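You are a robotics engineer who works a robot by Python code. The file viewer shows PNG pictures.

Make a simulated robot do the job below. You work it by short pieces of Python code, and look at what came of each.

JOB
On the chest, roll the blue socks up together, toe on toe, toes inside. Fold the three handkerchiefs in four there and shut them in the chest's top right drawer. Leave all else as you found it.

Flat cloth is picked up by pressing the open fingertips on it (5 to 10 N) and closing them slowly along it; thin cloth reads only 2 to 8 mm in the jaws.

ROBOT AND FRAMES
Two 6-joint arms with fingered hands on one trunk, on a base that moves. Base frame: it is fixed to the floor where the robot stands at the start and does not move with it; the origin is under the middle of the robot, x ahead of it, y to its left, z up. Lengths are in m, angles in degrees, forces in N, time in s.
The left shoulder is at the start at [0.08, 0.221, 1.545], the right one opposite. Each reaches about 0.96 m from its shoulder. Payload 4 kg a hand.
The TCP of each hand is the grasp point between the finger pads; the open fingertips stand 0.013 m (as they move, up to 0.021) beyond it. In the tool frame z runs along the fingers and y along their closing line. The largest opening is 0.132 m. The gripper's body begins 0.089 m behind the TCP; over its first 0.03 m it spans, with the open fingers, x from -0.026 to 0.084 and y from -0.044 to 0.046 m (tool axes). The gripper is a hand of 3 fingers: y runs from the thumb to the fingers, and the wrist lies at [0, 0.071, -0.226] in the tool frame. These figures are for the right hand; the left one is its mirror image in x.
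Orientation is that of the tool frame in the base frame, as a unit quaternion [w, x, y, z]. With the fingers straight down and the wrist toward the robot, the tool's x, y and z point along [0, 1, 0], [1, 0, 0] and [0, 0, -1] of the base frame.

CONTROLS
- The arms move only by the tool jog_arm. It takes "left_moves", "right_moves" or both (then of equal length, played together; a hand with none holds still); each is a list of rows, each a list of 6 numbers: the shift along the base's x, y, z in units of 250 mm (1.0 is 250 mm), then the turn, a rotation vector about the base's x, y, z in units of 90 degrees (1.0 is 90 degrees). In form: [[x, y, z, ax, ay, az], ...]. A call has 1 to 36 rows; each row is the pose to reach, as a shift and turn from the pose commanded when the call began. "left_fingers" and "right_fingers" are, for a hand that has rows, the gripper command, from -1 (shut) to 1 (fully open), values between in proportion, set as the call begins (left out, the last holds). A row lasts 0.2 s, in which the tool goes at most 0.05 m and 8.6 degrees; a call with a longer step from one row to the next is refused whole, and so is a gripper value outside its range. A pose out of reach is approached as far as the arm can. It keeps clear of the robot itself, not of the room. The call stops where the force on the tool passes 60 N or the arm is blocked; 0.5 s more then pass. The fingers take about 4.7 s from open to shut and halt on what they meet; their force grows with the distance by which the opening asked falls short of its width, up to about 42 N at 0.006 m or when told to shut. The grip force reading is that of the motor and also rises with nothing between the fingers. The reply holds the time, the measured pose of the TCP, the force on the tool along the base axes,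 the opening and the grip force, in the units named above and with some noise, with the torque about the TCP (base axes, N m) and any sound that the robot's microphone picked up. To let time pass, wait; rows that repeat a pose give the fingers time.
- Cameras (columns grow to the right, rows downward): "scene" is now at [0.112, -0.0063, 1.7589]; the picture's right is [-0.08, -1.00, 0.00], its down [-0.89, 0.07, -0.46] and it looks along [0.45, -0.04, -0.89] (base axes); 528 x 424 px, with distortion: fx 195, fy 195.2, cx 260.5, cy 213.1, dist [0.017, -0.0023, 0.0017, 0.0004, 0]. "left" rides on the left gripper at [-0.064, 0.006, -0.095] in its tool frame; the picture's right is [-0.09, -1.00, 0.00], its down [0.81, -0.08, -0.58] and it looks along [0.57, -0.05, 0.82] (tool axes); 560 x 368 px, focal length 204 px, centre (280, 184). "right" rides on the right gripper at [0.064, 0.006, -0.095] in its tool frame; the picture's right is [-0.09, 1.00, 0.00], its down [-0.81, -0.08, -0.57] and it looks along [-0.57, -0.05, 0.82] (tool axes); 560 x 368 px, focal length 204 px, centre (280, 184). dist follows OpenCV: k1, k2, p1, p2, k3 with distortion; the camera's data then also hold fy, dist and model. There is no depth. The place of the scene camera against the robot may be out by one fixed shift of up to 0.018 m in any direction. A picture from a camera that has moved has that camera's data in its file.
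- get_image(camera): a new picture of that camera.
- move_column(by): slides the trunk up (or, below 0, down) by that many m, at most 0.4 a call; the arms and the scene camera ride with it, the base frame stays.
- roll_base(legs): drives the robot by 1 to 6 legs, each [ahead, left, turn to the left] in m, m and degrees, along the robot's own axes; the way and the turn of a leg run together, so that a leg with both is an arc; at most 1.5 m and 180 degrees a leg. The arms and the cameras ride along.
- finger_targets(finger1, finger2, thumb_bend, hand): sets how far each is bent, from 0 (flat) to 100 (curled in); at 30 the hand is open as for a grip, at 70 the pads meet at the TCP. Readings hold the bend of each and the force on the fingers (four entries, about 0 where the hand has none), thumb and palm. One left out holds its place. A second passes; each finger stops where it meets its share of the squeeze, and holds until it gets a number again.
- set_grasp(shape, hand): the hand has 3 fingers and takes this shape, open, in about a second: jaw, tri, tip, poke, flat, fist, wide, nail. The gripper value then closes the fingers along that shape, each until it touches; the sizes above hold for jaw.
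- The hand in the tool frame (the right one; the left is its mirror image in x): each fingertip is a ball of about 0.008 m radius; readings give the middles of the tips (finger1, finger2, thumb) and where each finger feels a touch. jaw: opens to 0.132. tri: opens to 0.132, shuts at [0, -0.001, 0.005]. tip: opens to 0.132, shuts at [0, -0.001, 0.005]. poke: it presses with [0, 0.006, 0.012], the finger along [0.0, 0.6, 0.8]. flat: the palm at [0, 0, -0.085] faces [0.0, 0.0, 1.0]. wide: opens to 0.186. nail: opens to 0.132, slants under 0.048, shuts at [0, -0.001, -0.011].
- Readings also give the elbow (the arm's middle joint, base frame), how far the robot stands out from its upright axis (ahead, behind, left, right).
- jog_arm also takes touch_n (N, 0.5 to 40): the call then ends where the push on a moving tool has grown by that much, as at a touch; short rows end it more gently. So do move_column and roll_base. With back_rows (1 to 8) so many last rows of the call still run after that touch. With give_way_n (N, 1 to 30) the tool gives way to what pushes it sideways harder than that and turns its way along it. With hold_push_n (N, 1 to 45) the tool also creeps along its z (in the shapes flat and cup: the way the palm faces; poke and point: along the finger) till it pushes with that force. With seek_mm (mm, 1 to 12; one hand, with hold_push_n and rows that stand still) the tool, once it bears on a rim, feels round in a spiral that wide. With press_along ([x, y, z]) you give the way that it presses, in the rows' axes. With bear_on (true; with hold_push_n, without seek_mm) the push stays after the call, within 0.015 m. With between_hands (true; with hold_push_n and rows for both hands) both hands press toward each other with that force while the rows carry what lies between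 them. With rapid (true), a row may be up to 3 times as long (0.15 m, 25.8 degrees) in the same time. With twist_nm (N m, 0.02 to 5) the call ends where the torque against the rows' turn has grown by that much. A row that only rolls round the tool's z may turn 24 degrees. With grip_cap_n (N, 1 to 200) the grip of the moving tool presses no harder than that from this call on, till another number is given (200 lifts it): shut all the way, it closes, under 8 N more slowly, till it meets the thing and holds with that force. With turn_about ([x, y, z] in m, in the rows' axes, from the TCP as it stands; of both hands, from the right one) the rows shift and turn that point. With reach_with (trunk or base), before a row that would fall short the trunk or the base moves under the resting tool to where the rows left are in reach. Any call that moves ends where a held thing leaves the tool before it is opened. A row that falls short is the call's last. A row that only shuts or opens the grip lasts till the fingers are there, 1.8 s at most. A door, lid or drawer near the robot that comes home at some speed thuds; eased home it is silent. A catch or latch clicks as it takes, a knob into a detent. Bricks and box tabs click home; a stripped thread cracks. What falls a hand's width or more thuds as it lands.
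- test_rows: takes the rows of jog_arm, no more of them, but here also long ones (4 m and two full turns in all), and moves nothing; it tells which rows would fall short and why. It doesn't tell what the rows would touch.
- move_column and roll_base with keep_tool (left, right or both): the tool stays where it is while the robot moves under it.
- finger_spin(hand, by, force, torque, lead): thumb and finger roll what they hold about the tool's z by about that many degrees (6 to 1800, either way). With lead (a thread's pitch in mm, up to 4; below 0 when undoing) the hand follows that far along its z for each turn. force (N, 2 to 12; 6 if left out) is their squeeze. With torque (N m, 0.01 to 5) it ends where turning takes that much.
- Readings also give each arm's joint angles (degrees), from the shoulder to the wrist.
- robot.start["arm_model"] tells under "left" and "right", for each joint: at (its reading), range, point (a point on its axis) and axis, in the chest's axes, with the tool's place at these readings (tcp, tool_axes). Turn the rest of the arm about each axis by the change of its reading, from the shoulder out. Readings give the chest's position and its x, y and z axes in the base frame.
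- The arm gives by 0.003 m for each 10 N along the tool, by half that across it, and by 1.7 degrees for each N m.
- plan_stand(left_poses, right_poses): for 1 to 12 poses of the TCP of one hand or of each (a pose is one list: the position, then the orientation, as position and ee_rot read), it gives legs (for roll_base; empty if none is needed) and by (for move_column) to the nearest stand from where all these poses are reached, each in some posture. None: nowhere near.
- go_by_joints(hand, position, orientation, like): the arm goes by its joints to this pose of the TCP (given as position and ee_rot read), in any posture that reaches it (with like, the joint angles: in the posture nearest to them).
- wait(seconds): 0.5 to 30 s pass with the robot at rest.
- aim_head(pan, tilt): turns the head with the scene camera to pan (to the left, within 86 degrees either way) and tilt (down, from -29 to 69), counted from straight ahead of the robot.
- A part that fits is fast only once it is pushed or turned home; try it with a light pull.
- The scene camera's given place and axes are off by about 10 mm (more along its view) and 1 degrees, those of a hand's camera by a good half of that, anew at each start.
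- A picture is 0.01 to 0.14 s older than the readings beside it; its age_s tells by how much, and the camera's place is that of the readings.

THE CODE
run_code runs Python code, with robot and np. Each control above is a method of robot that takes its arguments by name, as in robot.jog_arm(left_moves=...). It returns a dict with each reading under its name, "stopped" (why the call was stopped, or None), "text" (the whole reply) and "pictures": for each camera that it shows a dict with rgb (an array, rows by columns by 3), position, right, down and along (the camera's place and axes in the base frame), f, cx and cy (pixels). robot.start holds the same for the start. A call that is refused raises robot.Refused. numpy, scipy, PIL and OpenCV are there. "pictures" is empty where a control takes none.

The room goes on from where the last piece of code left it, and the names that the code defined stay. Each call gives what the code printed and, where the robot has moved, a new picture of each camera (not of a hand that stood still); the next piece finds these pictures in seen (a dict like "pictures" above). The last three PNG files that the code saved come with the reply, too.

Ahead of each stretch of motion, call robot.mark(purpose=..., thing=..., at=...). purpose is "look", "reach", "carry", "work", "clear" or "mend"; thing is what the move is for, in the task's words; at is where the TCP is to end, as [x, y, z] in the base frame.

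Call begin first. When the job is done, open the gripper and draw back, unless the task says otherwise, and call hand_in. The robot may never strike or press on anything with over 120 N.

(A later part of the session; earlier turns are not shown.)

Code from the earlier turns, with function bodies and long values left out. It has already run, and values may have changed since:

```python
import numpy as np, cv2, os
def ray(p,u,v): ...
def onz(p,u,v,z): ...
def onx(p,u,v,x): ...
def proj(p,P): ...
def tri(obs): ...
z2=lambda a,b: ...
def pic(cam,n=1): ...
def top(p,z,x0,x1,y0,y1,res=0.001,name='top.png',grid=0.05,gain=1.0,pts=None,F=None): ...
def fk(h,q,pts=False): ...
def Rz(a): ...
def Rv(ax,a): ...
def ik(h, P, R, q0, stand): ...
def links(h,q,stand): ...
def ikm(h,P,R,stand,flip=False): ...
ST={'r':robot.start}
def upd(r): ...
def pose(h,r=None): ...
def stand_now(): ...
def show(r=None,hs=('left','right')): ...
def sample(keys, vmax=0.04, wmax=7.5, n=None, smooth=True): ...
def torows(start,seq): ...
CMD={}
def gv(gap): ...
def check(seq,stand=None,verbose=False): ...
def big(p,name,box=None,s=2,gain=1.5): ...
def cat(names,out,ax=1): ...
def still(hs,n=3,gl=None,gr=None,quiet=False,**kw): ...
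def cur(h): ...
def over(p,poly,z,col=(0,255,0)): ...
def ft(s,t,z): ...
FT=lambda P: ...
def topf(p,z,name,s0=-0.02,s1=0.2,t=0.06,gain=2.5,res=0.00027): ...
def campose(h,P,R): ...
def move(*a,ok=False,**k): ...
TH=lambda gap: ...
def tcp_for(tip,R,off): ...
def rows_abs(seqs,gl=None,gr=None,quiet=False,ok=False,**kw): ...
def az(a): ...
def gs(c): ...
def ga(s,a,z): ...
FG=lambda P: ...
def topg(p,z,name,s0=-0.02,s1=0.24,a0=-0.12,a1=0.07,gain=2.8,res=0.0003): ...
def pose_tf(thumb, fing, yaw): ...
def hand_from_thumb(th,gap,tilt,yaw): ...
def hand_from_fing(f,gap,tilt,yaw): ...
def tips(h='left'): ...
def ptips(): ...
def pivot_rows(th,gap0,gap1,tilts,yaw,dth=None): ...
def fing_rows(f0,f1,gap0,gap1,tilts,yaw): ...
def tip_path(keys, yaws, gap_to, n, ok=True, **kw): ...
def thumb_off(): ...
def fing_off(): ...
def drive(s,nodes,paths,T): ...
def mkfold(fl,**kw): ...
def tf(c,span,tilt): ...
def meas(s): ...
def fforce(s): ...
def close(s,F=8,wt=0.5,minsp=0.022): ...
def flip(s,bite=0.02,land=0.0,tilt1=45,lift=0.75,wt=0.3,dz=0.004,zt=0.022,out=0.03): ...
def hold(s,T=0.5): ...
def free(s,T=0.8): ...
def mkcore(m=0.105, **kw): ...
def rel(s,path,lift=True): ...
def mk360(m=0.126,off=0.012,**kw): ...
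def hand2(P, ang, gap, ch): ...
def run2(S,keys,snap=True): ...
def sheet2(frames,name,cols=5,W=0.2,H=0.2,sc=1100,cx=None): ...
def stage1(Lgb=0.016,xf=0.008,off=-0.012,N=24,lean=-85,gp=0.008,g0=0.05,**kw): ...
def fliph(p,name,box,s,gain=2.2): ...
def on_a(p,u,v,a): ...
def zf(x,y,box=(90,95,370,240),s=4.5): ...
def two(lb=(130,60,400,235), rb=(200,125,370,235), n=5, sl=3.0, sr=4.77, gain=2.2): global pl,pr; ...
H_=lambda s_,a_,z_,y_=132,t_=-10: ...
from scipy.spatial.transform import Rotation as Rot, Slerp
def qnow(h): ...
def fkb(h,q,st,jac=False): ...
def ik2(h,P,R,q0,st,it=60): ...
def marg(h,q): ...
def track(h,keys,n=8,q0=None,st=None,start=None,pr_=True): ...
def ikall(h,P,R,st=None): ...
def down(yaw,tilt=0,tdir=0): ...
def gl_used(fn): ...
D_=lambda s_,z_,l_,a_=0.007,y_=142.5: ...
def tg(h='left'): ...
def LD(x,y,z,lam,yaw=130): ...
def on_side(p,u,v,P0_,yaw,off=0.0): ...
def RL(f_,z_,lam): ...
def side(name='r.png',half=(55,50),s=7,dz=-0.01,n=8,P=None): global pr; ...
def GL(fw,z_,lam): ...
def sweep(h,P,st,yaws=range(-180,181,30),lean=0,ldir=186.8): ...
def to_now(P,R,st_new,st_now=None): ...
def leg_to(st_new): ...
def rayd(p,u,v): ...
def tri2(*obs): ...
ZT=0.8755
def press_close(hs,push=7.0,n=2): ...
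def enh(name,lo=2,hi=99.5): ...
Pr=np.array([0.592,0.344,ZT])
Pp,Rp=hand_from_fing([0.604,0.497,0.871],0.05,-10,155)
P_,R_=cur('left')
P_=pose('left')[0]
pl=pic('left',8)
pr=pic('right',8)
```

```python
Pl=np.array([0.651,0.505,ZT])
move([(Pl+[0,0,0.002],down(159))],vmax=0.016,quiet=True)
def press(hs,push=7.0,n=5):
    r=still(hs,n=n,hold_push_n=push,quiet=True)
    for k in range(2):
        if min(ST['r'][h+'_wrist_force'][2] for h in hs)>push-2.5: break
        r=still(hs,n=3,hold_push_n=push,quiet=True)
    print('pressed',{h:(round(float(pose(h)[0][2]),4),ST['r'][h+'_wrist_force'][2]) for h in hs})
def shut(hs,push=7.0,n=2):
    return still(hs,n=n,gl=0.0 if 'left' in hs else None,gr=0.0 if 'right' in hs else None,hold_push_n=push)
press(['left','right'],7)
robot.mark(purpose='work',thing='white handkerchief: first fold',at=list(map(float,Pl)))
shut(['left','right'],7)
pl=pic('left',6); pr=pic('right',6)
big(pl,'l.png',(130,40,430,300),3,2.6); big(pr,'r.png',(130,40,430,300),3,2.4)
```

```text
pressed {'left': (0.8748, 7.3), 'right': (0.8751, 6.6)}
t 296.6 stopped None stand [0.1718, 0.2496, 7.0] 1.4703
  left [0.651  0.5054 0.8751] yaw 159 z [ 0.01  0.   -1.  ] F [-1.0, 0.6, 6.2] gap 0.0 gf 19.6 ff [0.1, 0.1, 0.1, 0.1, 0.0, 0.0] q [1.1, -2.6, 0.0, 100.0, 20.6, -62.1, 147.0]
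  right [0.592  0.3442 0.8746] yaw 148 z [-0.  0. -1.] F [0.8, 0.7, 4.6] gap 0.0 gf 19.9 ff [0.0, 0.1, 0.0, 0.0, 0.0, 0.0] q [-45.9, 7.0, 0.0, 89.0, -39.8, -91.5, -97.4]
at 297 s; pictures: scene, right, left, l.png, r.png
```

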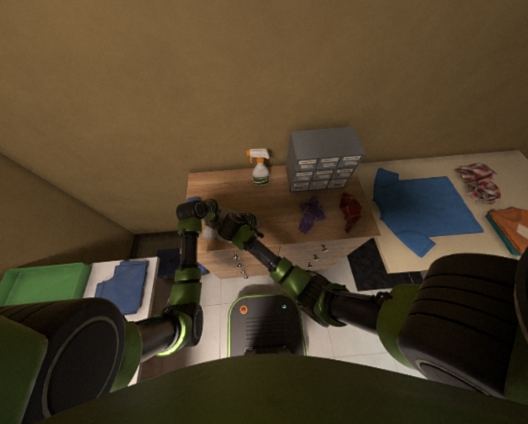

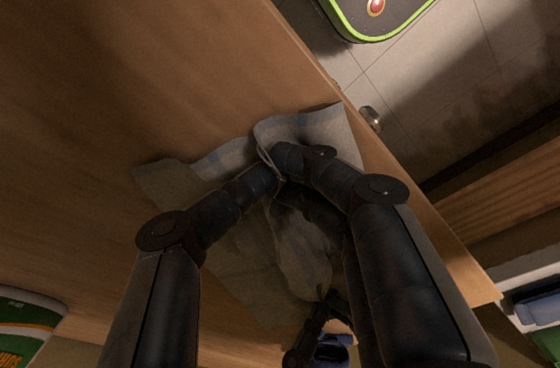

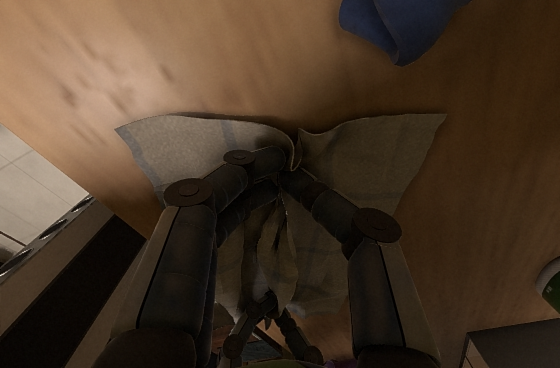

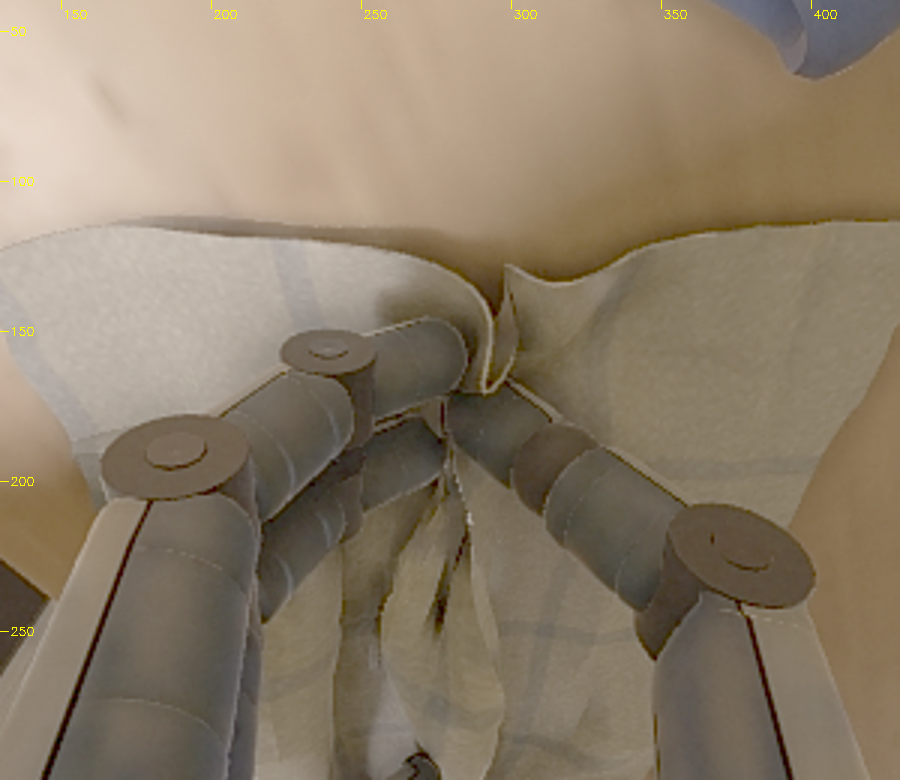

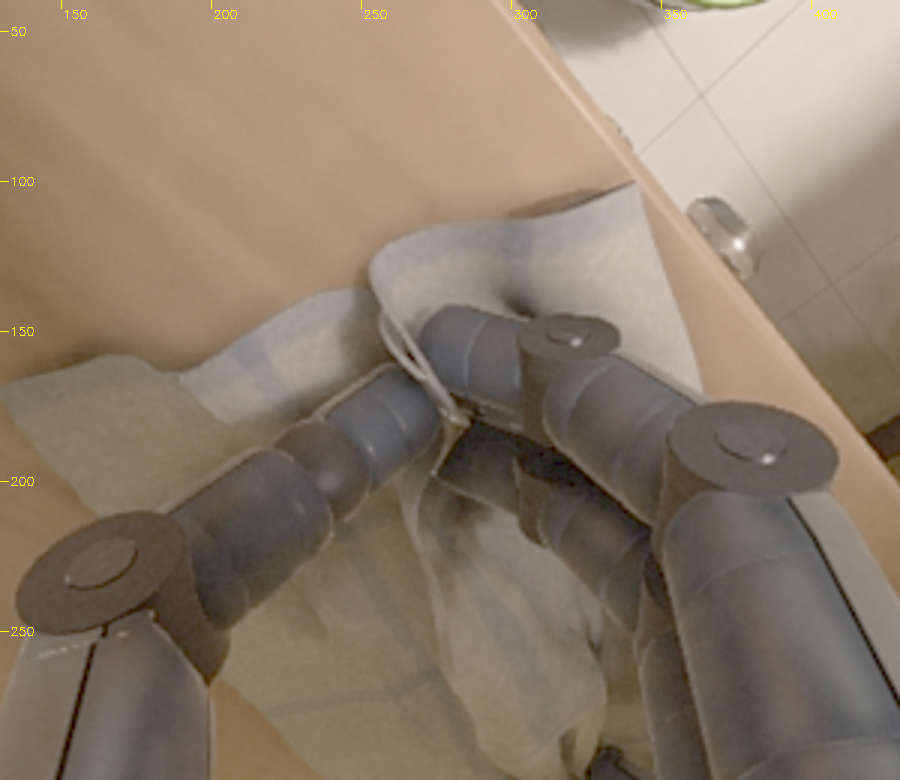

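```python
def pair(M,z,th,dist,lam,dl=0,dr=0):
    M=np.array([M[0],M[1],z]); out=[]
    for sg,dy in ((1,dl),(-1,dr)):
        y_=th+90+dy
        out.append((M+sg*dist/2*az(th), down(y_,abs(lam),th+90 if lam>=0 else th-90)))
    return out
def pmove(keys,**k): return move([p[0] for p in keys],[p[1] for p in keys],**k)
def ptrack(keys): track('left',[p[0] for p in keys]); track('right',[p[1] for p in keys])
CMD.clear()
ks=[pair((0.626,0.423),0.90,70,0.174,0,-1,-11),pair((0.68,0.39),0.96,72,0.178,14,0,-8),pair((0.745,0.343),0.992,75,0.179,32,0,-6)]
rest=[pair((0.716,0.351),0.96,75,0.179,38,0,-6),pair((0.668,0.364),0.915,75,0.179,42,0,-6),pair((0.625,0.375),0.884,75,0.179,44,0,-6),pair((0.612,0.379),0.876,75,0.179,3,0,-6)]
ptrack(ks+rest)
robot.mark(purpose='work',thing='white handkerchief: first fold',at=list(map(float,rest[2][0][0])))
pmove(ks[:1],vmax=0.01,quiet=True)
pmove(ks[1:],vmax=0.02,wmax=5)
pl=pic('left',6); pr=pic('right',6); ps=pic('scene',8)
big(pl,'l.png',None,1.8,2.6); big(pr,'r.png',None,1.8,2.4); big(ps,'s.png',(190,150,320,260),7,2.0)
```

```text
left [0.656 0.505 0.9  ] [  1  -1 102  20 -66 149] err 0.000 dq 1 margin 23 elbow [0.25 0.48 1.1 ] wrist [0.59 0.53 1.13]
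   left [0.708 0.475 0.96 ] [ -2   0 108  22 -58 154] err 0.000 dq 1 margin 18 elbow [0.25 0.48 1.1 ] wrist [0.59 0.51 1.16]
   left [0.768 0.429 0.992] [ -8   0 105  24 -36 156] err 0.000 dq 3 margin 16 elbow [0.25 0.48 1.1 ] wrist [0.59 0.48 1.15]
   left [0.739 0.437 0.96 ] [ -6  -8 104  42 -25 137] err 0.000 dq 3 margin 18 elbow [0.21 0.48 1.09] wrist [0.55 0.49 1.09]
   left [0.691 0.45  0.915] [ -2 -15 101  78 -20 100] err 0.000 dq 6 margin 38 elbow [0.16 0.47 1.1 ] wrist [0.49 0.5  1.04]
   left [0.648 0.461 0.884] [  2 -20  98 102 -24  74] err 0.000 dq 4 margin 46 elbow [0.13 0.46 1.11] wrist [0.45 0.52 1.  ]
   left [0.635 0.465 0.876] [ -6  -7 104  13 -56 160] err 0.000 dq 20 margin 12 elbow [0.21 0.48 1.09] wrist [0.56 0.49 1.1 ]
   right [0.596 0.341 0.9  ] [ -45    7   93  -40  -93 -102] err 0.000 dq 1 margin 22 elbow [0.32 0.11 1.1 ] wrist [0.54 0.38 1.13]
   right [0.652 0.305 0.96 ] [ -42    5  101  -51  -87 -110] err 0.000 dq 2 margin 22 elbow [0.32 0.1  1.1 ] wrist [0.54 0.35 1.16]
   right [0.722 0.257 0.992] [ -37    1  103  -64  -70 -110] err 0.000 dq 2 margin 30 elbow [0.31 0.07 1.1 ] wrist [0.55 0.31 1.15]
   right [0.693 0.265 0.96 ] [-43  -2  99 -75 -71 -97] err 0.000 dq 2 margin 44 elbow [0.29 0.06 1.09] wrist [0.51 0.32 1.09]
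   right [0.645 0.278 0.915] [-52  -5  91 -82 -78 -84] err 0.000 dq 2 margin 37 elbow [0.28 0.05 1.09] wrist [0.45 0.34 1.04]
   right [0.602 0.289 0.884] [-60  -5  85 -85 -85 -76] err 0.000 dq 1 margin 30 elbow [0.27 0.05 1.09] wrist [0.4  0.35 1.  ]
   right [0.589 0.293 0.876] [ -42   -2   99  -40  -82 -109] err 0.000 dq 6 margin 32 elbow [0.29 0.06 1.09] wrist [0.51 0.32 1.1 ]
t 300.7 stopped None stand [0.1718, 0.2496, 7.0] 1.4703
  left [0.7672 0.4289 0.9908] yaw 165 z [ 0.51 -0.14 -0.85] F [-1.0, -1.7, -0.6] gap 0.0 gf 20.1 ff [0.0, 0.1, 0.0, 0.1, 0.0, 0.0] q [-7.3, -0.9, 0.0, 105.8, 24.5, -36.1, 155.4]
  right [0.7215 0.256  0.9903] yaw 158 z [ 0.51 -0.14 -0.85] F [0.2, 2.5, -0.1] gap 0.0 gf 20.1 ff [0.0, 0.1, 0.0, 0.0, 0.1, 0.1] q [-37.5, 0.9, 0.0, 103.6, -64.6, -70.5, -109.8]
at 302 s; pictures: scene, right, left, l.png, r.png, s.png
```

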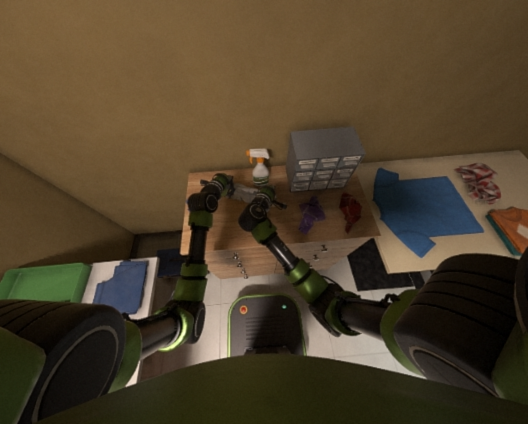

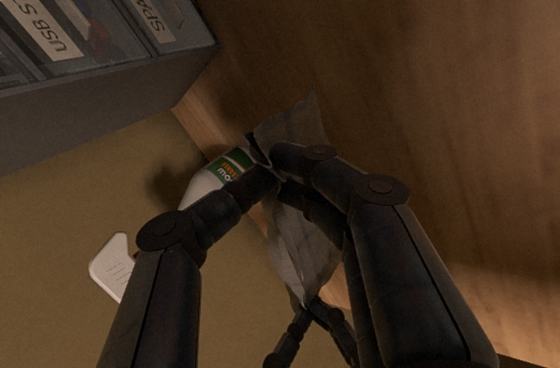

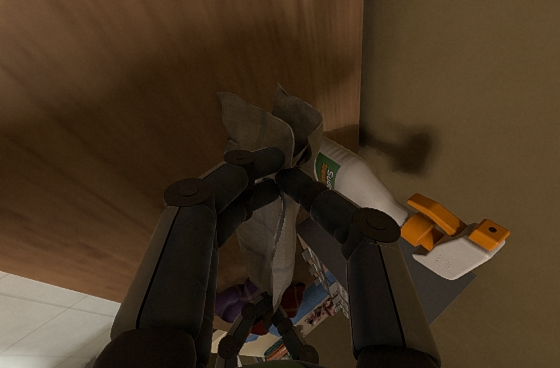

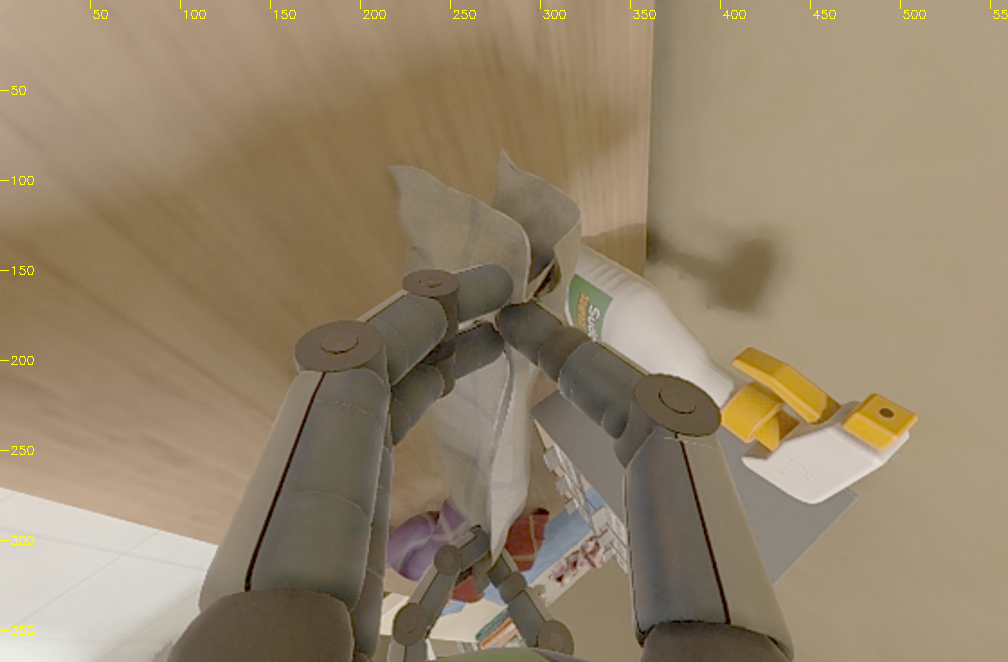

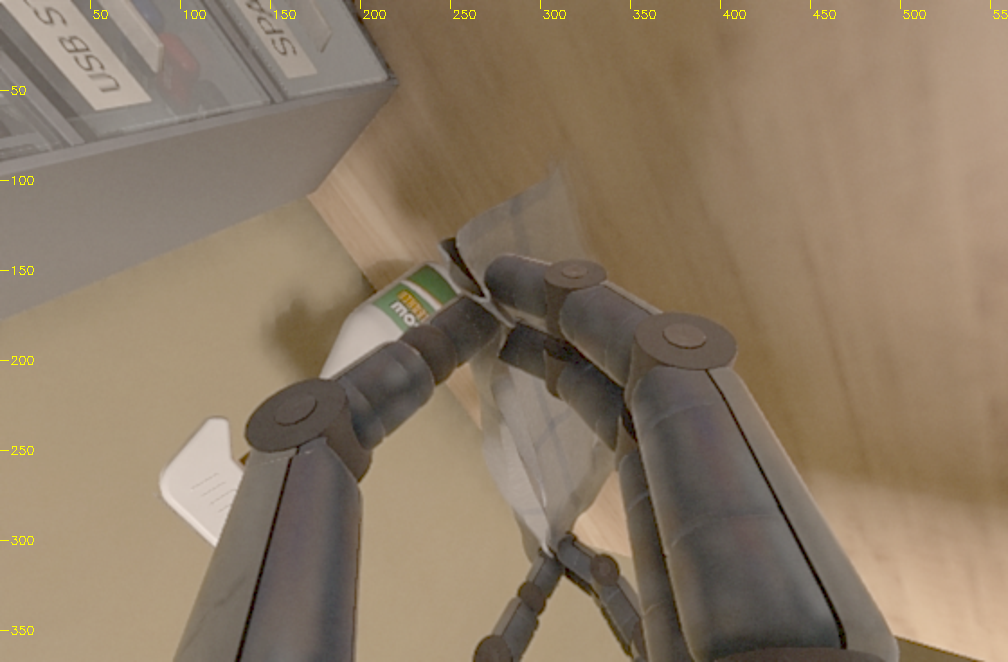

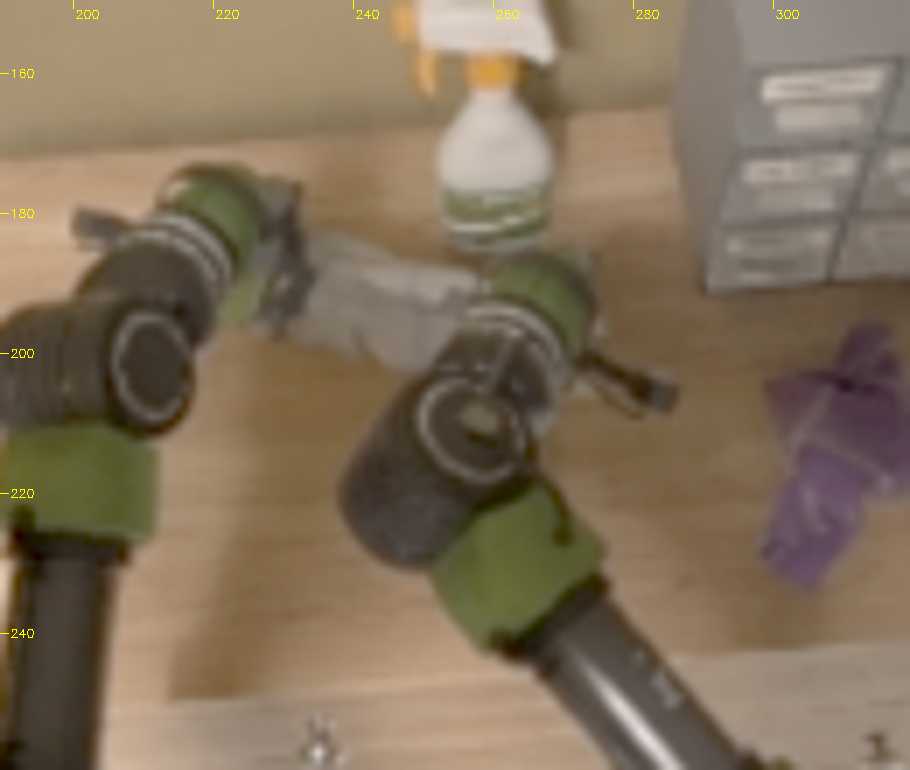

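```python
pl=pic('left',16); pr=pic('right',16); ps=pic('scene',16)
big(pr,'r.png',(225,75,365,320),4.5,2.4); enh('r.png',5,99)
big(pl,'l.png',(200,70,340,315),4.5,2.6); enh('l.png',5,99)
cat(['l.png','r.png'],'t.png')
def on_plane(p,u,v,P0_,n):
    d_=rayd(p,u,v); o=np.array(p['position']); return np.round(o+d_*((np.array(P0_)-o)@n)/(d_@n),4)
n_=az(75)
print('R tip',on_plane(pr,311,92,pose('right')[0]-0.03*n_,n_), 'L tips',on_plane(pl,217,92,pose('left')[0]+0.03*n_,n_),on_plane(pl,279,84,pose('left')[0]+0.03*n_,n_))
```

```text
R tip [0.7169 0.2262 0.9329] L tips [0.7666 0.4601 0.9132] [0.8318 0.4426 0.8883]
at 302 s; pictures: t.png
```

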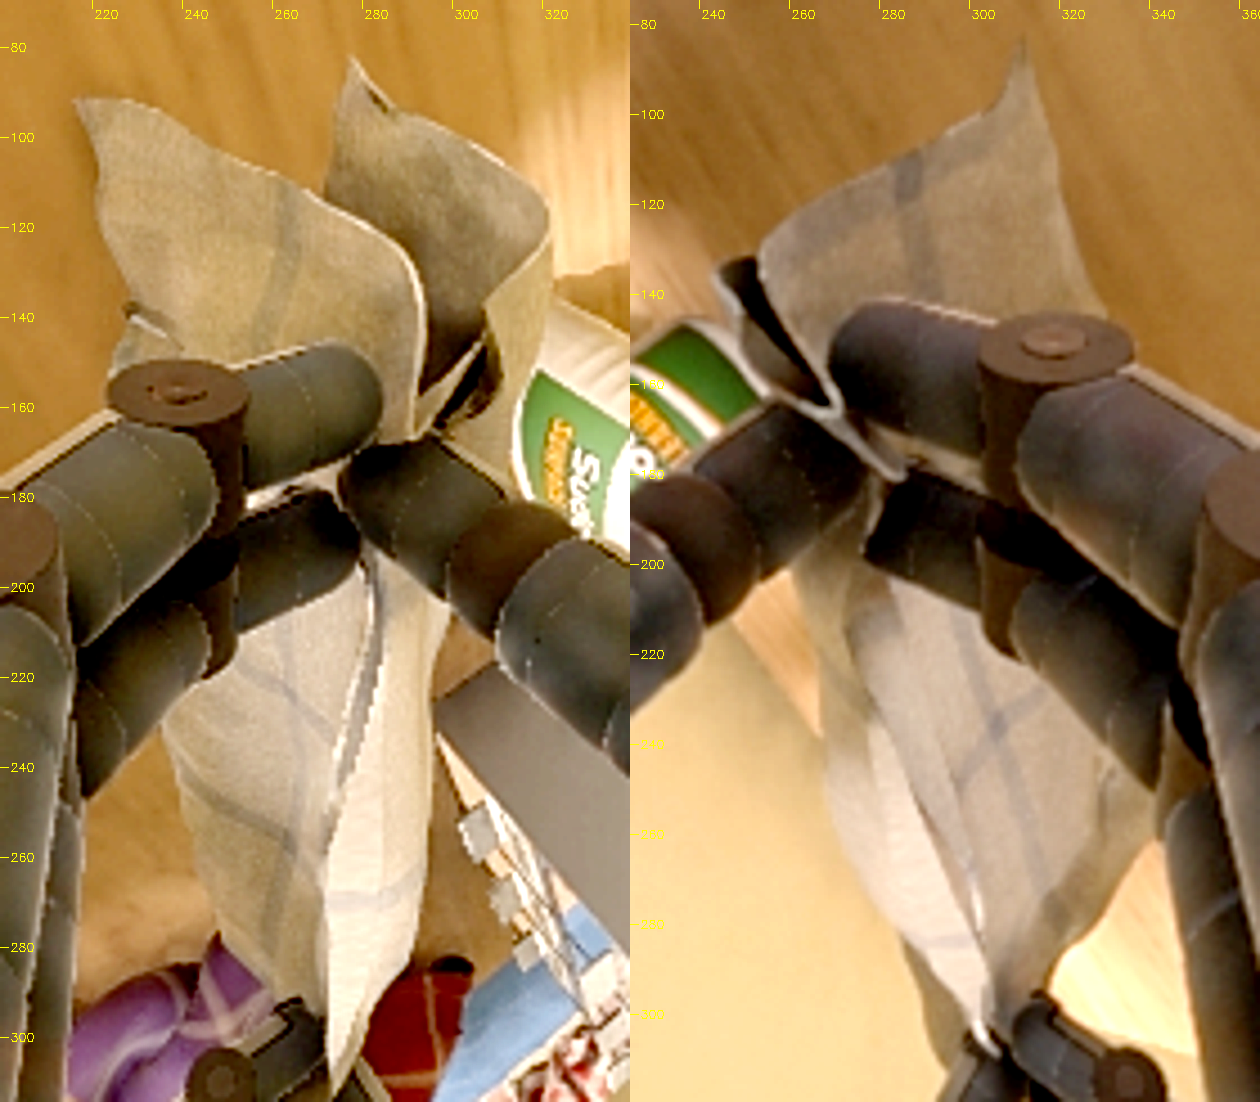

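```python
D0=0.177
ks=[pair((0.66,0.385),1.005,75,D0,0,0,-6),pair((0.588,0.408),0.995,75,D0,-28,0,-6)]
rest=[pair((0.612,0.402),0.962,75,D0,-34,0,-6),pair((0.66,0.389),0.918,75,D0,-38,0,-6),pair((0.708,0.376),0.886,75,D0,-40,0,-6)]
ptrack(ks+rest)
```

```text
left [0.683 0.47  1.005] [ -6   6 112  11 -80 165] err 0.000 dq 6 margin 7 elbow [0.3  0.48 1.1 ] wrist [0.61 0.49 1.23]
   left [0.611 0.493 0.995] [  -7   11  105    3 -105  166] err 0.000 dq 4 margin 6 elbow [0.33 0.48 1.11] wrist [0.65 0.48 1.23]
   left [0.635 0.487 0.962] [  -8   16   91    1 -102  166] err 0.000 dq 2 margin 6 elbow [0.36 0.48 1.12] wrist [0.7  0.47 1.19]
   left [0.683 0.474 0.918] [-10  26  68   0 -92 168] err 0.000 dq 3 margin 4 elbow [0.42 0.47 1.15] wrist [0.76 0.45 1.14]
   left [0.731 0.461 0.886] [-11  41  37   0 -78 169] err 0.000 dq 5 margin 3 elbow [0.49 0.46 1.21] wrist [0.82 0.44 1.1 ]
   right [0.637 0.3   1.005] [ -37    8  109  -36  -97 -126] err 0.000 dq 5 margin 18 elbow [0.34 0.1  1.1 ] wrist [0.57 0.32 1.23]
   right [0.565 0.323 0.995] [ -33   11  105  -13 -112 -126] err 0.000 dq 3 margin 3 elbow [0.36 0.11 1.11] wrist [0.61 0.32 1.23]
   right [0.589 0.317 0.962] [ -28   14   94   -7 -107 -128] err 0.000 dq 1 margin 4 elbow [0.38 0.11 1.12] wrist [0.66 0.31 1.19]
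   right [0.637 0.304 0.918] [ -22   20   77   -4  -99 -132] err 0.000 dq 2 margin 9 elbow [0.42 0.12 1.13] wrist [0.72 0.29 1.14]
   right [0.685 0.291 0.886] [ -18   29   58   -3  -90 -135] err 0.000 dq 3 margin 17 elbow [0.47 0.13 1.16] wrist [0.78 0.27 1.1 ]
at 302 s; pictures: none, as the robot has not moved
```

```python
ks=[pair((0.66,0.385),1.005,75,D0,0,-3,-6),pair((0.588,0.408),0.992,75,D0,-27,-4,-6)]
rest=[pair((0.614,0.401),0.96,75,D0,-33,-4,-6),pair((0.662,0.388),0.917,75,D0,-38,-4,-6),pair((0.712,0.375),0.886,75,D0,-40,-4,-6)]
robot.mark(purpose='work',thing='white handkerchief: lay down the first fold',at=list(map(float,rest[2][0][0])))
pmove(ks+rest,vmax=0.02,wmax=6)
print(np.round(tips('left'),4),np.round(tips('right'),4))
pl=pic('left',6); pr=pic('right',6); ps=pic('scene',8)
top(pl,0.862,0.50,0.82,0.22,0.56,0.0006,'a.png',0.02,2.8); top(pr,0.862,0.50,0.82,0.22,0.56,0.0006,'b.png',0.02,2.5); cat(['a.png','b.png'],'t.png')
big(pl,'l.png',None,1.8,2.6); big(pr,'r.png',None,1.8,2.4)
```

```text
t 307.6 stopped None stand [0.1717, 0.2496, 7.0] 1.4703
  left [0.7344 0.4609 0.885 ] yaw 160 z [-0.62  0.16 -0.76] F [-0.9, -1.4, 1.2] gap 0.0 gf 19.5 ff [0.0, 0.0, 0.0, 0.0, 0.0, 0.0] q [-10.3, 41.3, 0.0, 36.6, 2.8, -78.6, 165.0]
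  right [0.6886 0.2887 0.8846] yaw 157 z [-0.62  0.16 -0.77] F [0.1, 1.9, 0.8] gap 0.0 gf 20.2 ff [0.0, 0.1, 0.0, 0.1, 0.1, 0.1] q [-17.9, 28.5, 0.0, 58.9, -3.0, -89.6, -135.7]
[[0.7308 0.4743 0.8843]
 [0.723  0.452  0.8855]
 [0.737  0.4607 0.8791]] [[0.6789 0.28   0.8839]
 [0.688  0.3017 0.8817]
 [0.6926 0.2868 0.8773]]
at 308 s; pictures: scene, right, left, t.png, l.png, r.png
```

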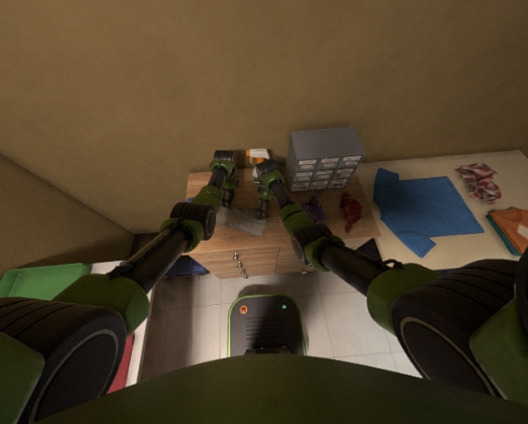

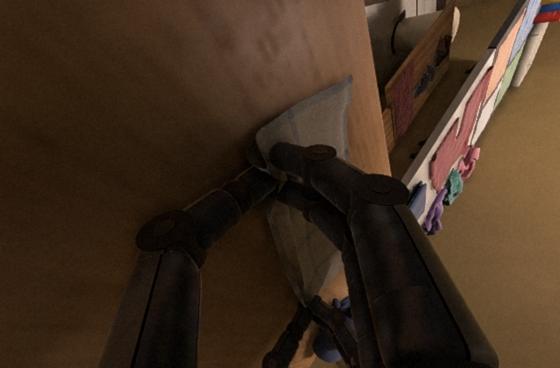

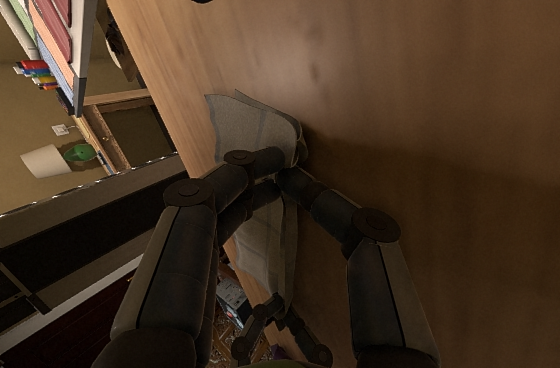

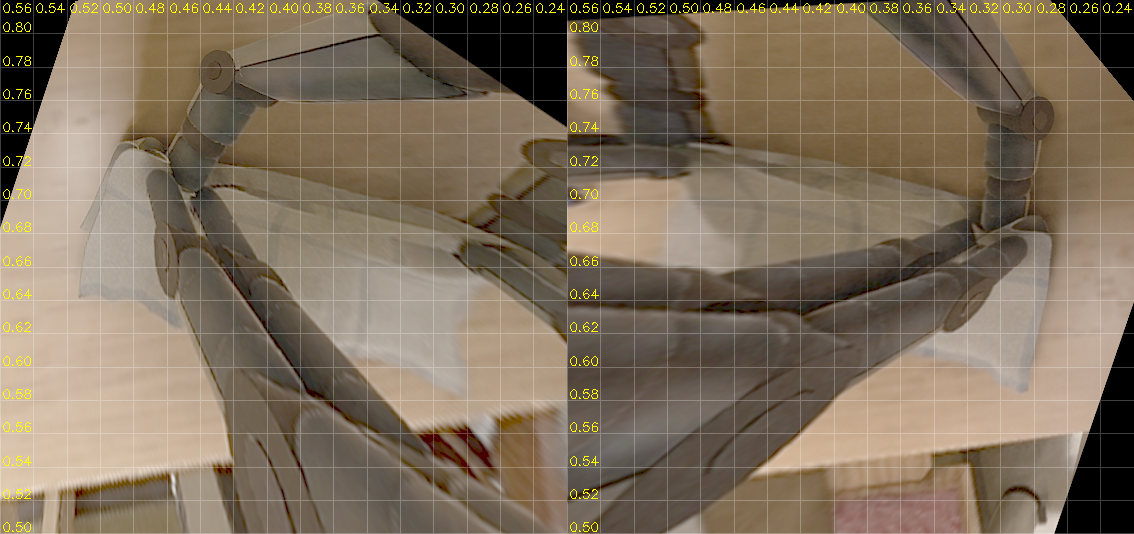

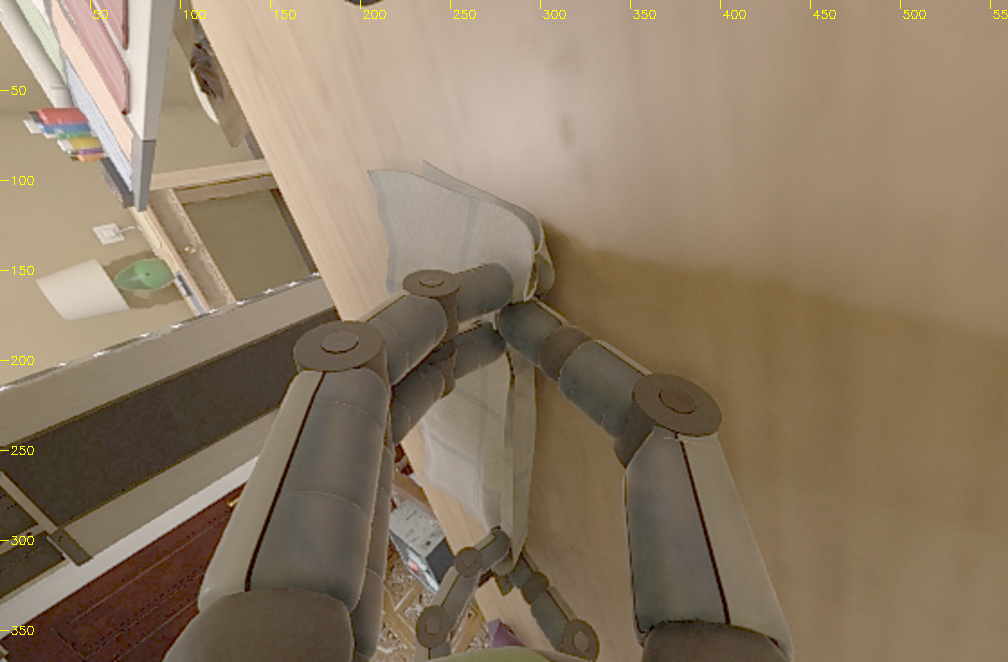

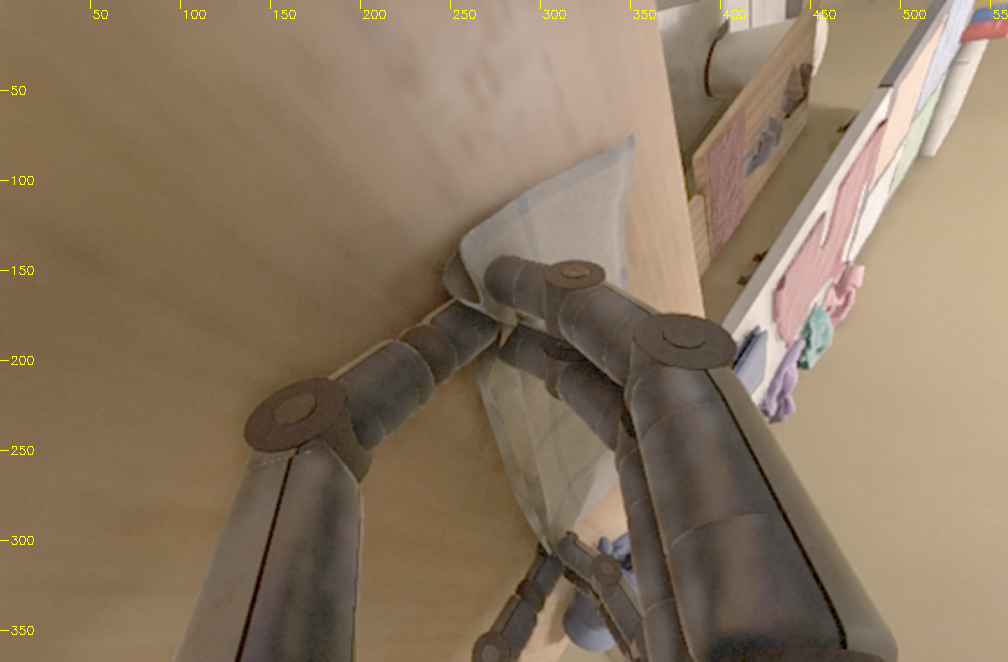

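```python
def fmid(h): t=tips(h); return (np.array(t[0])+np.array(t[1]))/2
def release_thumb(h,yaw,fw=0.004,gmax=0.04,zend=0.8725):
    f0=fmid(h); tl=[32,24,16,9,4,1,0.5]; zs=[0.884,0.884,0.8815,0.8785,0.8755,zend+0.0005,zend]
    return [hand_from_fing(np.r_[f0[:2]-fw*(k+1)/7*az(yaw)[:2],z_],min(gmax,0.0056*(k+1)),t_,yaw) for k,(t_,z_) in enumerate(zip(tl,zs))]
sl=release_thumb('left',161); sr=release_thumb('right',159)
print(np.degrees(Rot.from_matrix(sl[0][1]@cur('left')[1].T).magnitude()),np.degrees(Rot.from_matrix(sr[0][1]@cur('right')[1].T).magnitude()))
track('left',[sl[-1]]);track('right',[sr[-1]])
robot.mark(purpose='clear',thing='white handkerchief, folded in two',at=list(map(float,sl[-1][0]+[0,0,0.08])))
rows_abs({'left':sl,'right':sr},gl=0.04,gr=0.04)
move([(sl[-1][0]+[0,0,0.025],sl[-1][1]),(np.array([0.69,0.43,0.985]),down(140))],[(sr[-1][0]+[0,0,0.025],sr[-1][1]),(np.array([0.66,0.22,0.985]),down(150))],vmax=0.02)
pl=pic('left',8); pr=pic('right',8); ps=pic('scene',8)
top(pl,0.862,0.52,0.82,0.22,0.56,0.0006,'a.png',0.02,2.8); top(pr,0.862,0.52,0.82,0.22,0.56,0.0006,'b.png',0.02,2.5); cat(['a.png','b.png'],'t.png')
big(pl,'l.png',(100,20,500,280),2.6,2.6); big(pr,'r.png',(180,40,520,280),3,2.4)
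```

```text
8.368762682150901 8.80767734255222
   left [0.757 0.453 0.877] [ -7  14  81  14 -57 158] err 0.000 dq 9 margin 8 elbow [0.35 0.48 1.12] wrist [0.69 0.48 1.1 ]
   right [0.713 0.28  0.877] [ -28   12   83  -33  -74 -120] err 0.000 dq 5 margin 27 elbow [0.37 0.11 1.11] wrist [0.65 0.3  1.1 ]
Traceback (most recent call last):
  File "code142", line 9, in <module>
    rows_abs({'left':sl,'right':sr},gl=0.04,gr=0.04)
    ~~~~~~~~^^^^^^^^^^^^^^^^^^^^^^^^^^^^^^^^^^^^^^^^
  File "code40", line 7, in rows_abs
    r=upd(robot.jog_arm(**args,**kw))
          ~~~~~~~~~~~~~^^^^^^^^^^^^^
Refused: row 1 steps farther than a row can; nothing moved
at 308 s; pictures: scene
```

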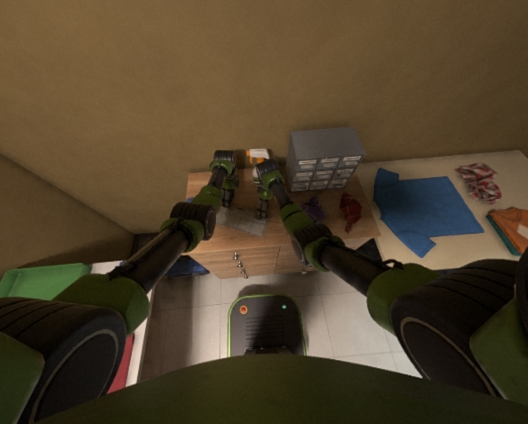

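```python
def release_thumb(h,yaw,fw=0.004,gmax=0.04,zend=0.8725,l0=40):
    f0=fmid(h); tl=[l0-6.5,l0-14.5,l0-22.5,10,4,1,0.5]; zs=[0.8845,0.8845,0.882,0.879,0.8755,zend+0.0005,zend]
    return [hand_from_fing(np.r_[f0[:2]-fw*(k+1)/7*az(yaw)[:2],z_],min(gmax,0.0056*(k+1)),t_,yaw) for k,(t_,z_) in enumerate(zip(tl,zs))]
sl=release_thumb('left',161); sr=release_thumb('right',159)
rows_abs({'left':sl,'right':sr},gl=0.04,gr=0.04)
move([(sl[-1][0]+[0,0,0.025],sl[-1][1]),(np.array([0.69,0.43,0.985]),down(140))],[(sr[-1][0]+[0,0,0.025],sr[-1][1]),(np.array([0.66,0.22,0.985]),down(150))],vmax=0.02)
pl=pic('left',8); pr=pic('right',8); ps=pic('scene',8)
top(pl,0.862,0.52,0.82,0.22,0.56,0.0006,'a.png',0.02,2.8); top(pr,0.862,0.52,0.82,0.22,0.56,0.0006,'b.png',0.02,2.5); cat(['a.png','b.png'],'t.png')
big(pl,'l.png',(100,20,500,280),2.6,2.6); big(pr,'r.png',(180,40,520,280),3,2.4)
```

```text
t 310.4 stopped None stand [0.1717, 0.2496, 7.0] 1.4703
  left [0.7561 0.4529 0.8764] yaw 161 z [-0.01  0.   -1.  ] F [-0.5, 0.1, -0.1] gap 0.0398 gf 0.1 ff [0.0, 0.0, 0.0, 0.1, 0.1, 0.0] q [-7.4, 13.7, 0.0, 80.8, 14.0, -57.5, 157.8]
  right [0.7127 0.2789 0.8756] yaw 159 z [-0.01  0.   -1.  ] F [-0.1, -0.2, 0.6] gap 0.0409 gf 0.0 ff [0.0, 0.0, 0.1, 0.0, 0.0, 0.1] q [-28.3, 11.4, 0.0, 83.7, -33.8, -73.4, -119.9]
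t 312.6 stopped None stand [0.1717, 0.2496, 7.0] 1.4704
  left [0.6893 0.4297 0.9836] yaw 140 z [-0.  0. -1.] F [-0.2, 0.7, -0.4] gap 0.0398 gf 0.1 ff [0.0, 0.0, 0.1, 0.0, 0.1, 0.0] q [-7.6, 7.6, 0.0, 106.9, 24.1, -82.4, 144.3]
  right [0.6596 0.2191 0.9834] yaw 150 z [ 0.   -0.01 -1.  ] F [0.0, -0.1, 0.0] gap 0.0398 gf 0.1 ff [0.1, 0.0, 0.0, 0.0, 0.0, 0.0] q [-26.8, 3.7, 0.0, 111.4, -35.7, -93.9, -125.5]
at 313 s; pictures: scene, right, left, t.png, l.png, r.png
```

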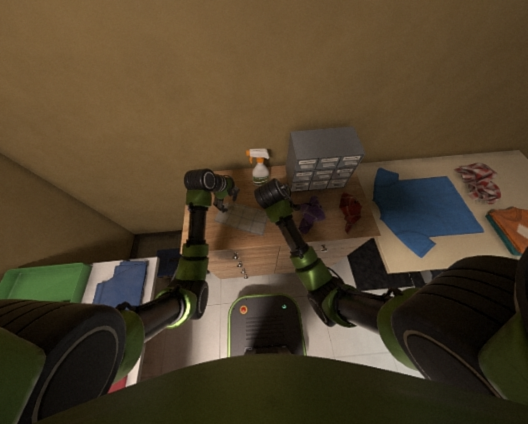

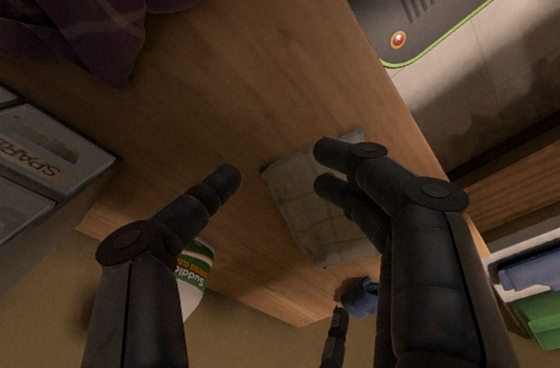

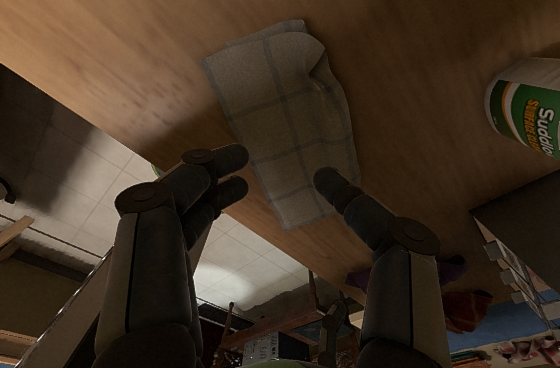

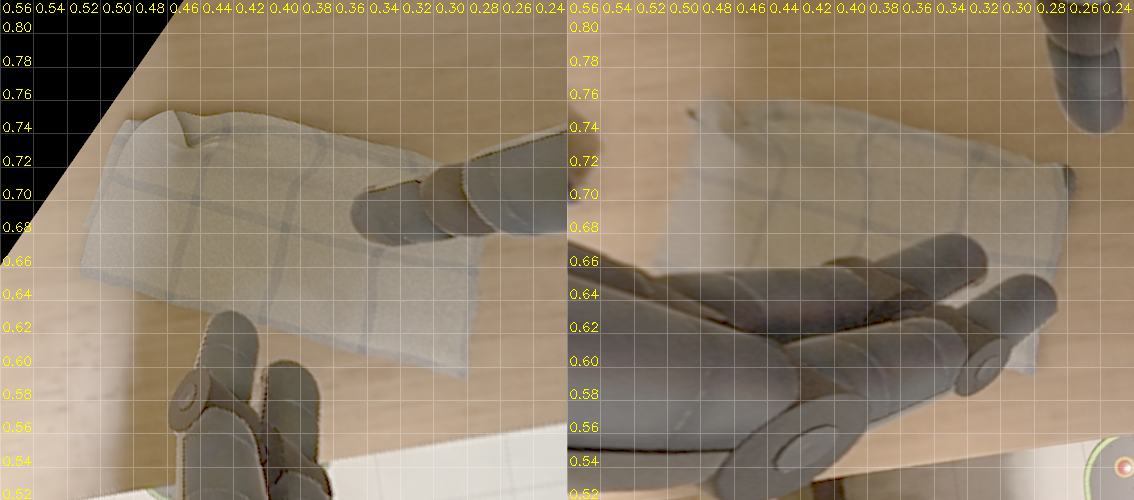

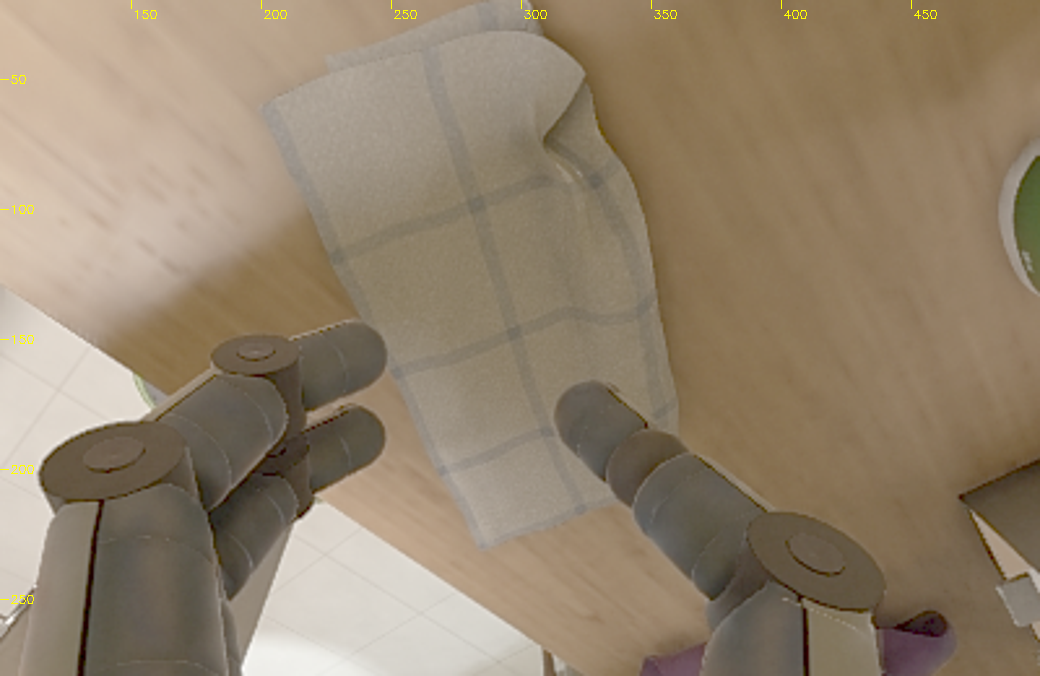

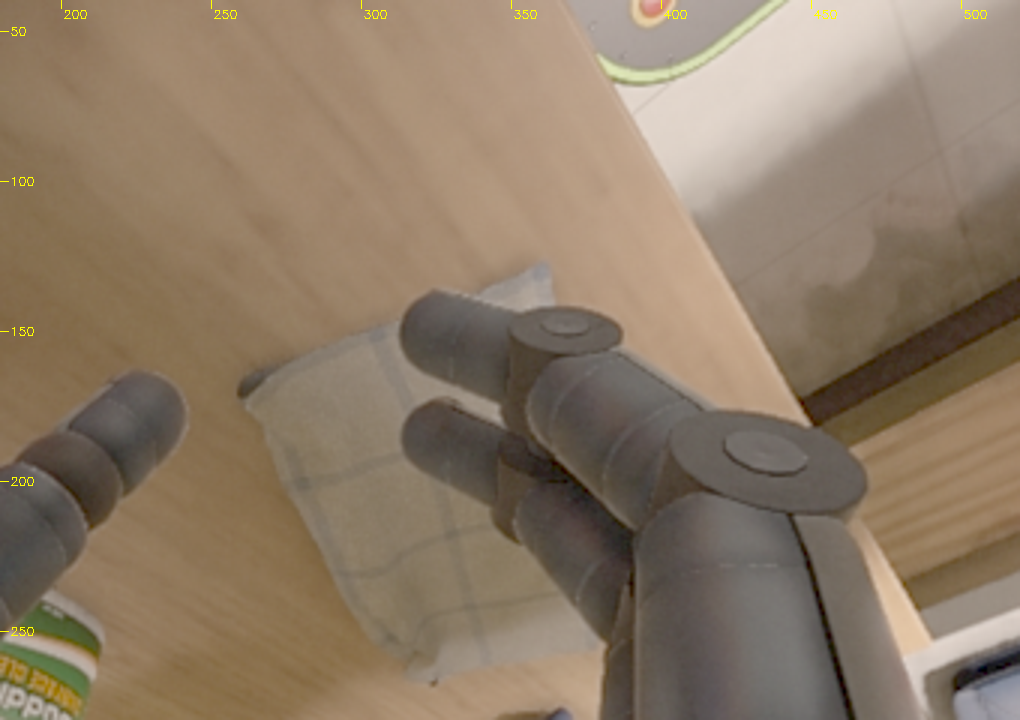

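```python
pl=pic('left',16); pr=pic('right',16)
print(tri2((pl,329,89.5),(pr,313,251)),tri2((pl,349,136),(pr,295,231)),tri2((pl,354,177),(pr,280,201.5)))
print('3/4 line',tri2((pl,282.5,98),(pr,346,248)),tri2((pl,298,148),(pr,330,226)))
for nm,uv in [('B',(200,60)),('A',(225,41)),('C',(285,230)),('bottom fold end',(303,20))]: print(nm,np.round(onz(pl,*uv,0.861),4))
print('C',np.round(onz(pr,362,127,0.861),4),'fold R end',np.round(onz(pr,259,169,0.866),4))
big(pr,'r.png',(245,115,385,280),6,2.4); enh('r.png',3,99.5)
big(pl,'l.png',(190,10,380,240),4.5,2.6); enh('l.png',3,99.5)
```

```text
(array([0.7413, 0.4257, 0.8685]), [0.0001, 0.0001]) (array([0.7391, 0.3707, 0.8674]), [0.001, 0.001]) (array([0.7241, 0.3139, 0.8637]), [0.0028, 0.0028])
3/4 line (array([0.6973, 0.4458, 0.8701]), [0.0038, 0.0038]) (array([0.6886, 0.3903, 0.8693]), [0.0033, 0.0033])
B [0.6561 0.5132 0.861 ]
A [0.6849 0.5106 0.861 ]
C [0.5945 0.2814 0.861 ]
bottom fold end [0.7485 0.4841 0.861 ]
C [0.5951 0.2812 0.861 ] fold R end [0.7171 0.2559 0.866 ]
at 313 s; pictures: r.png, l.png
```

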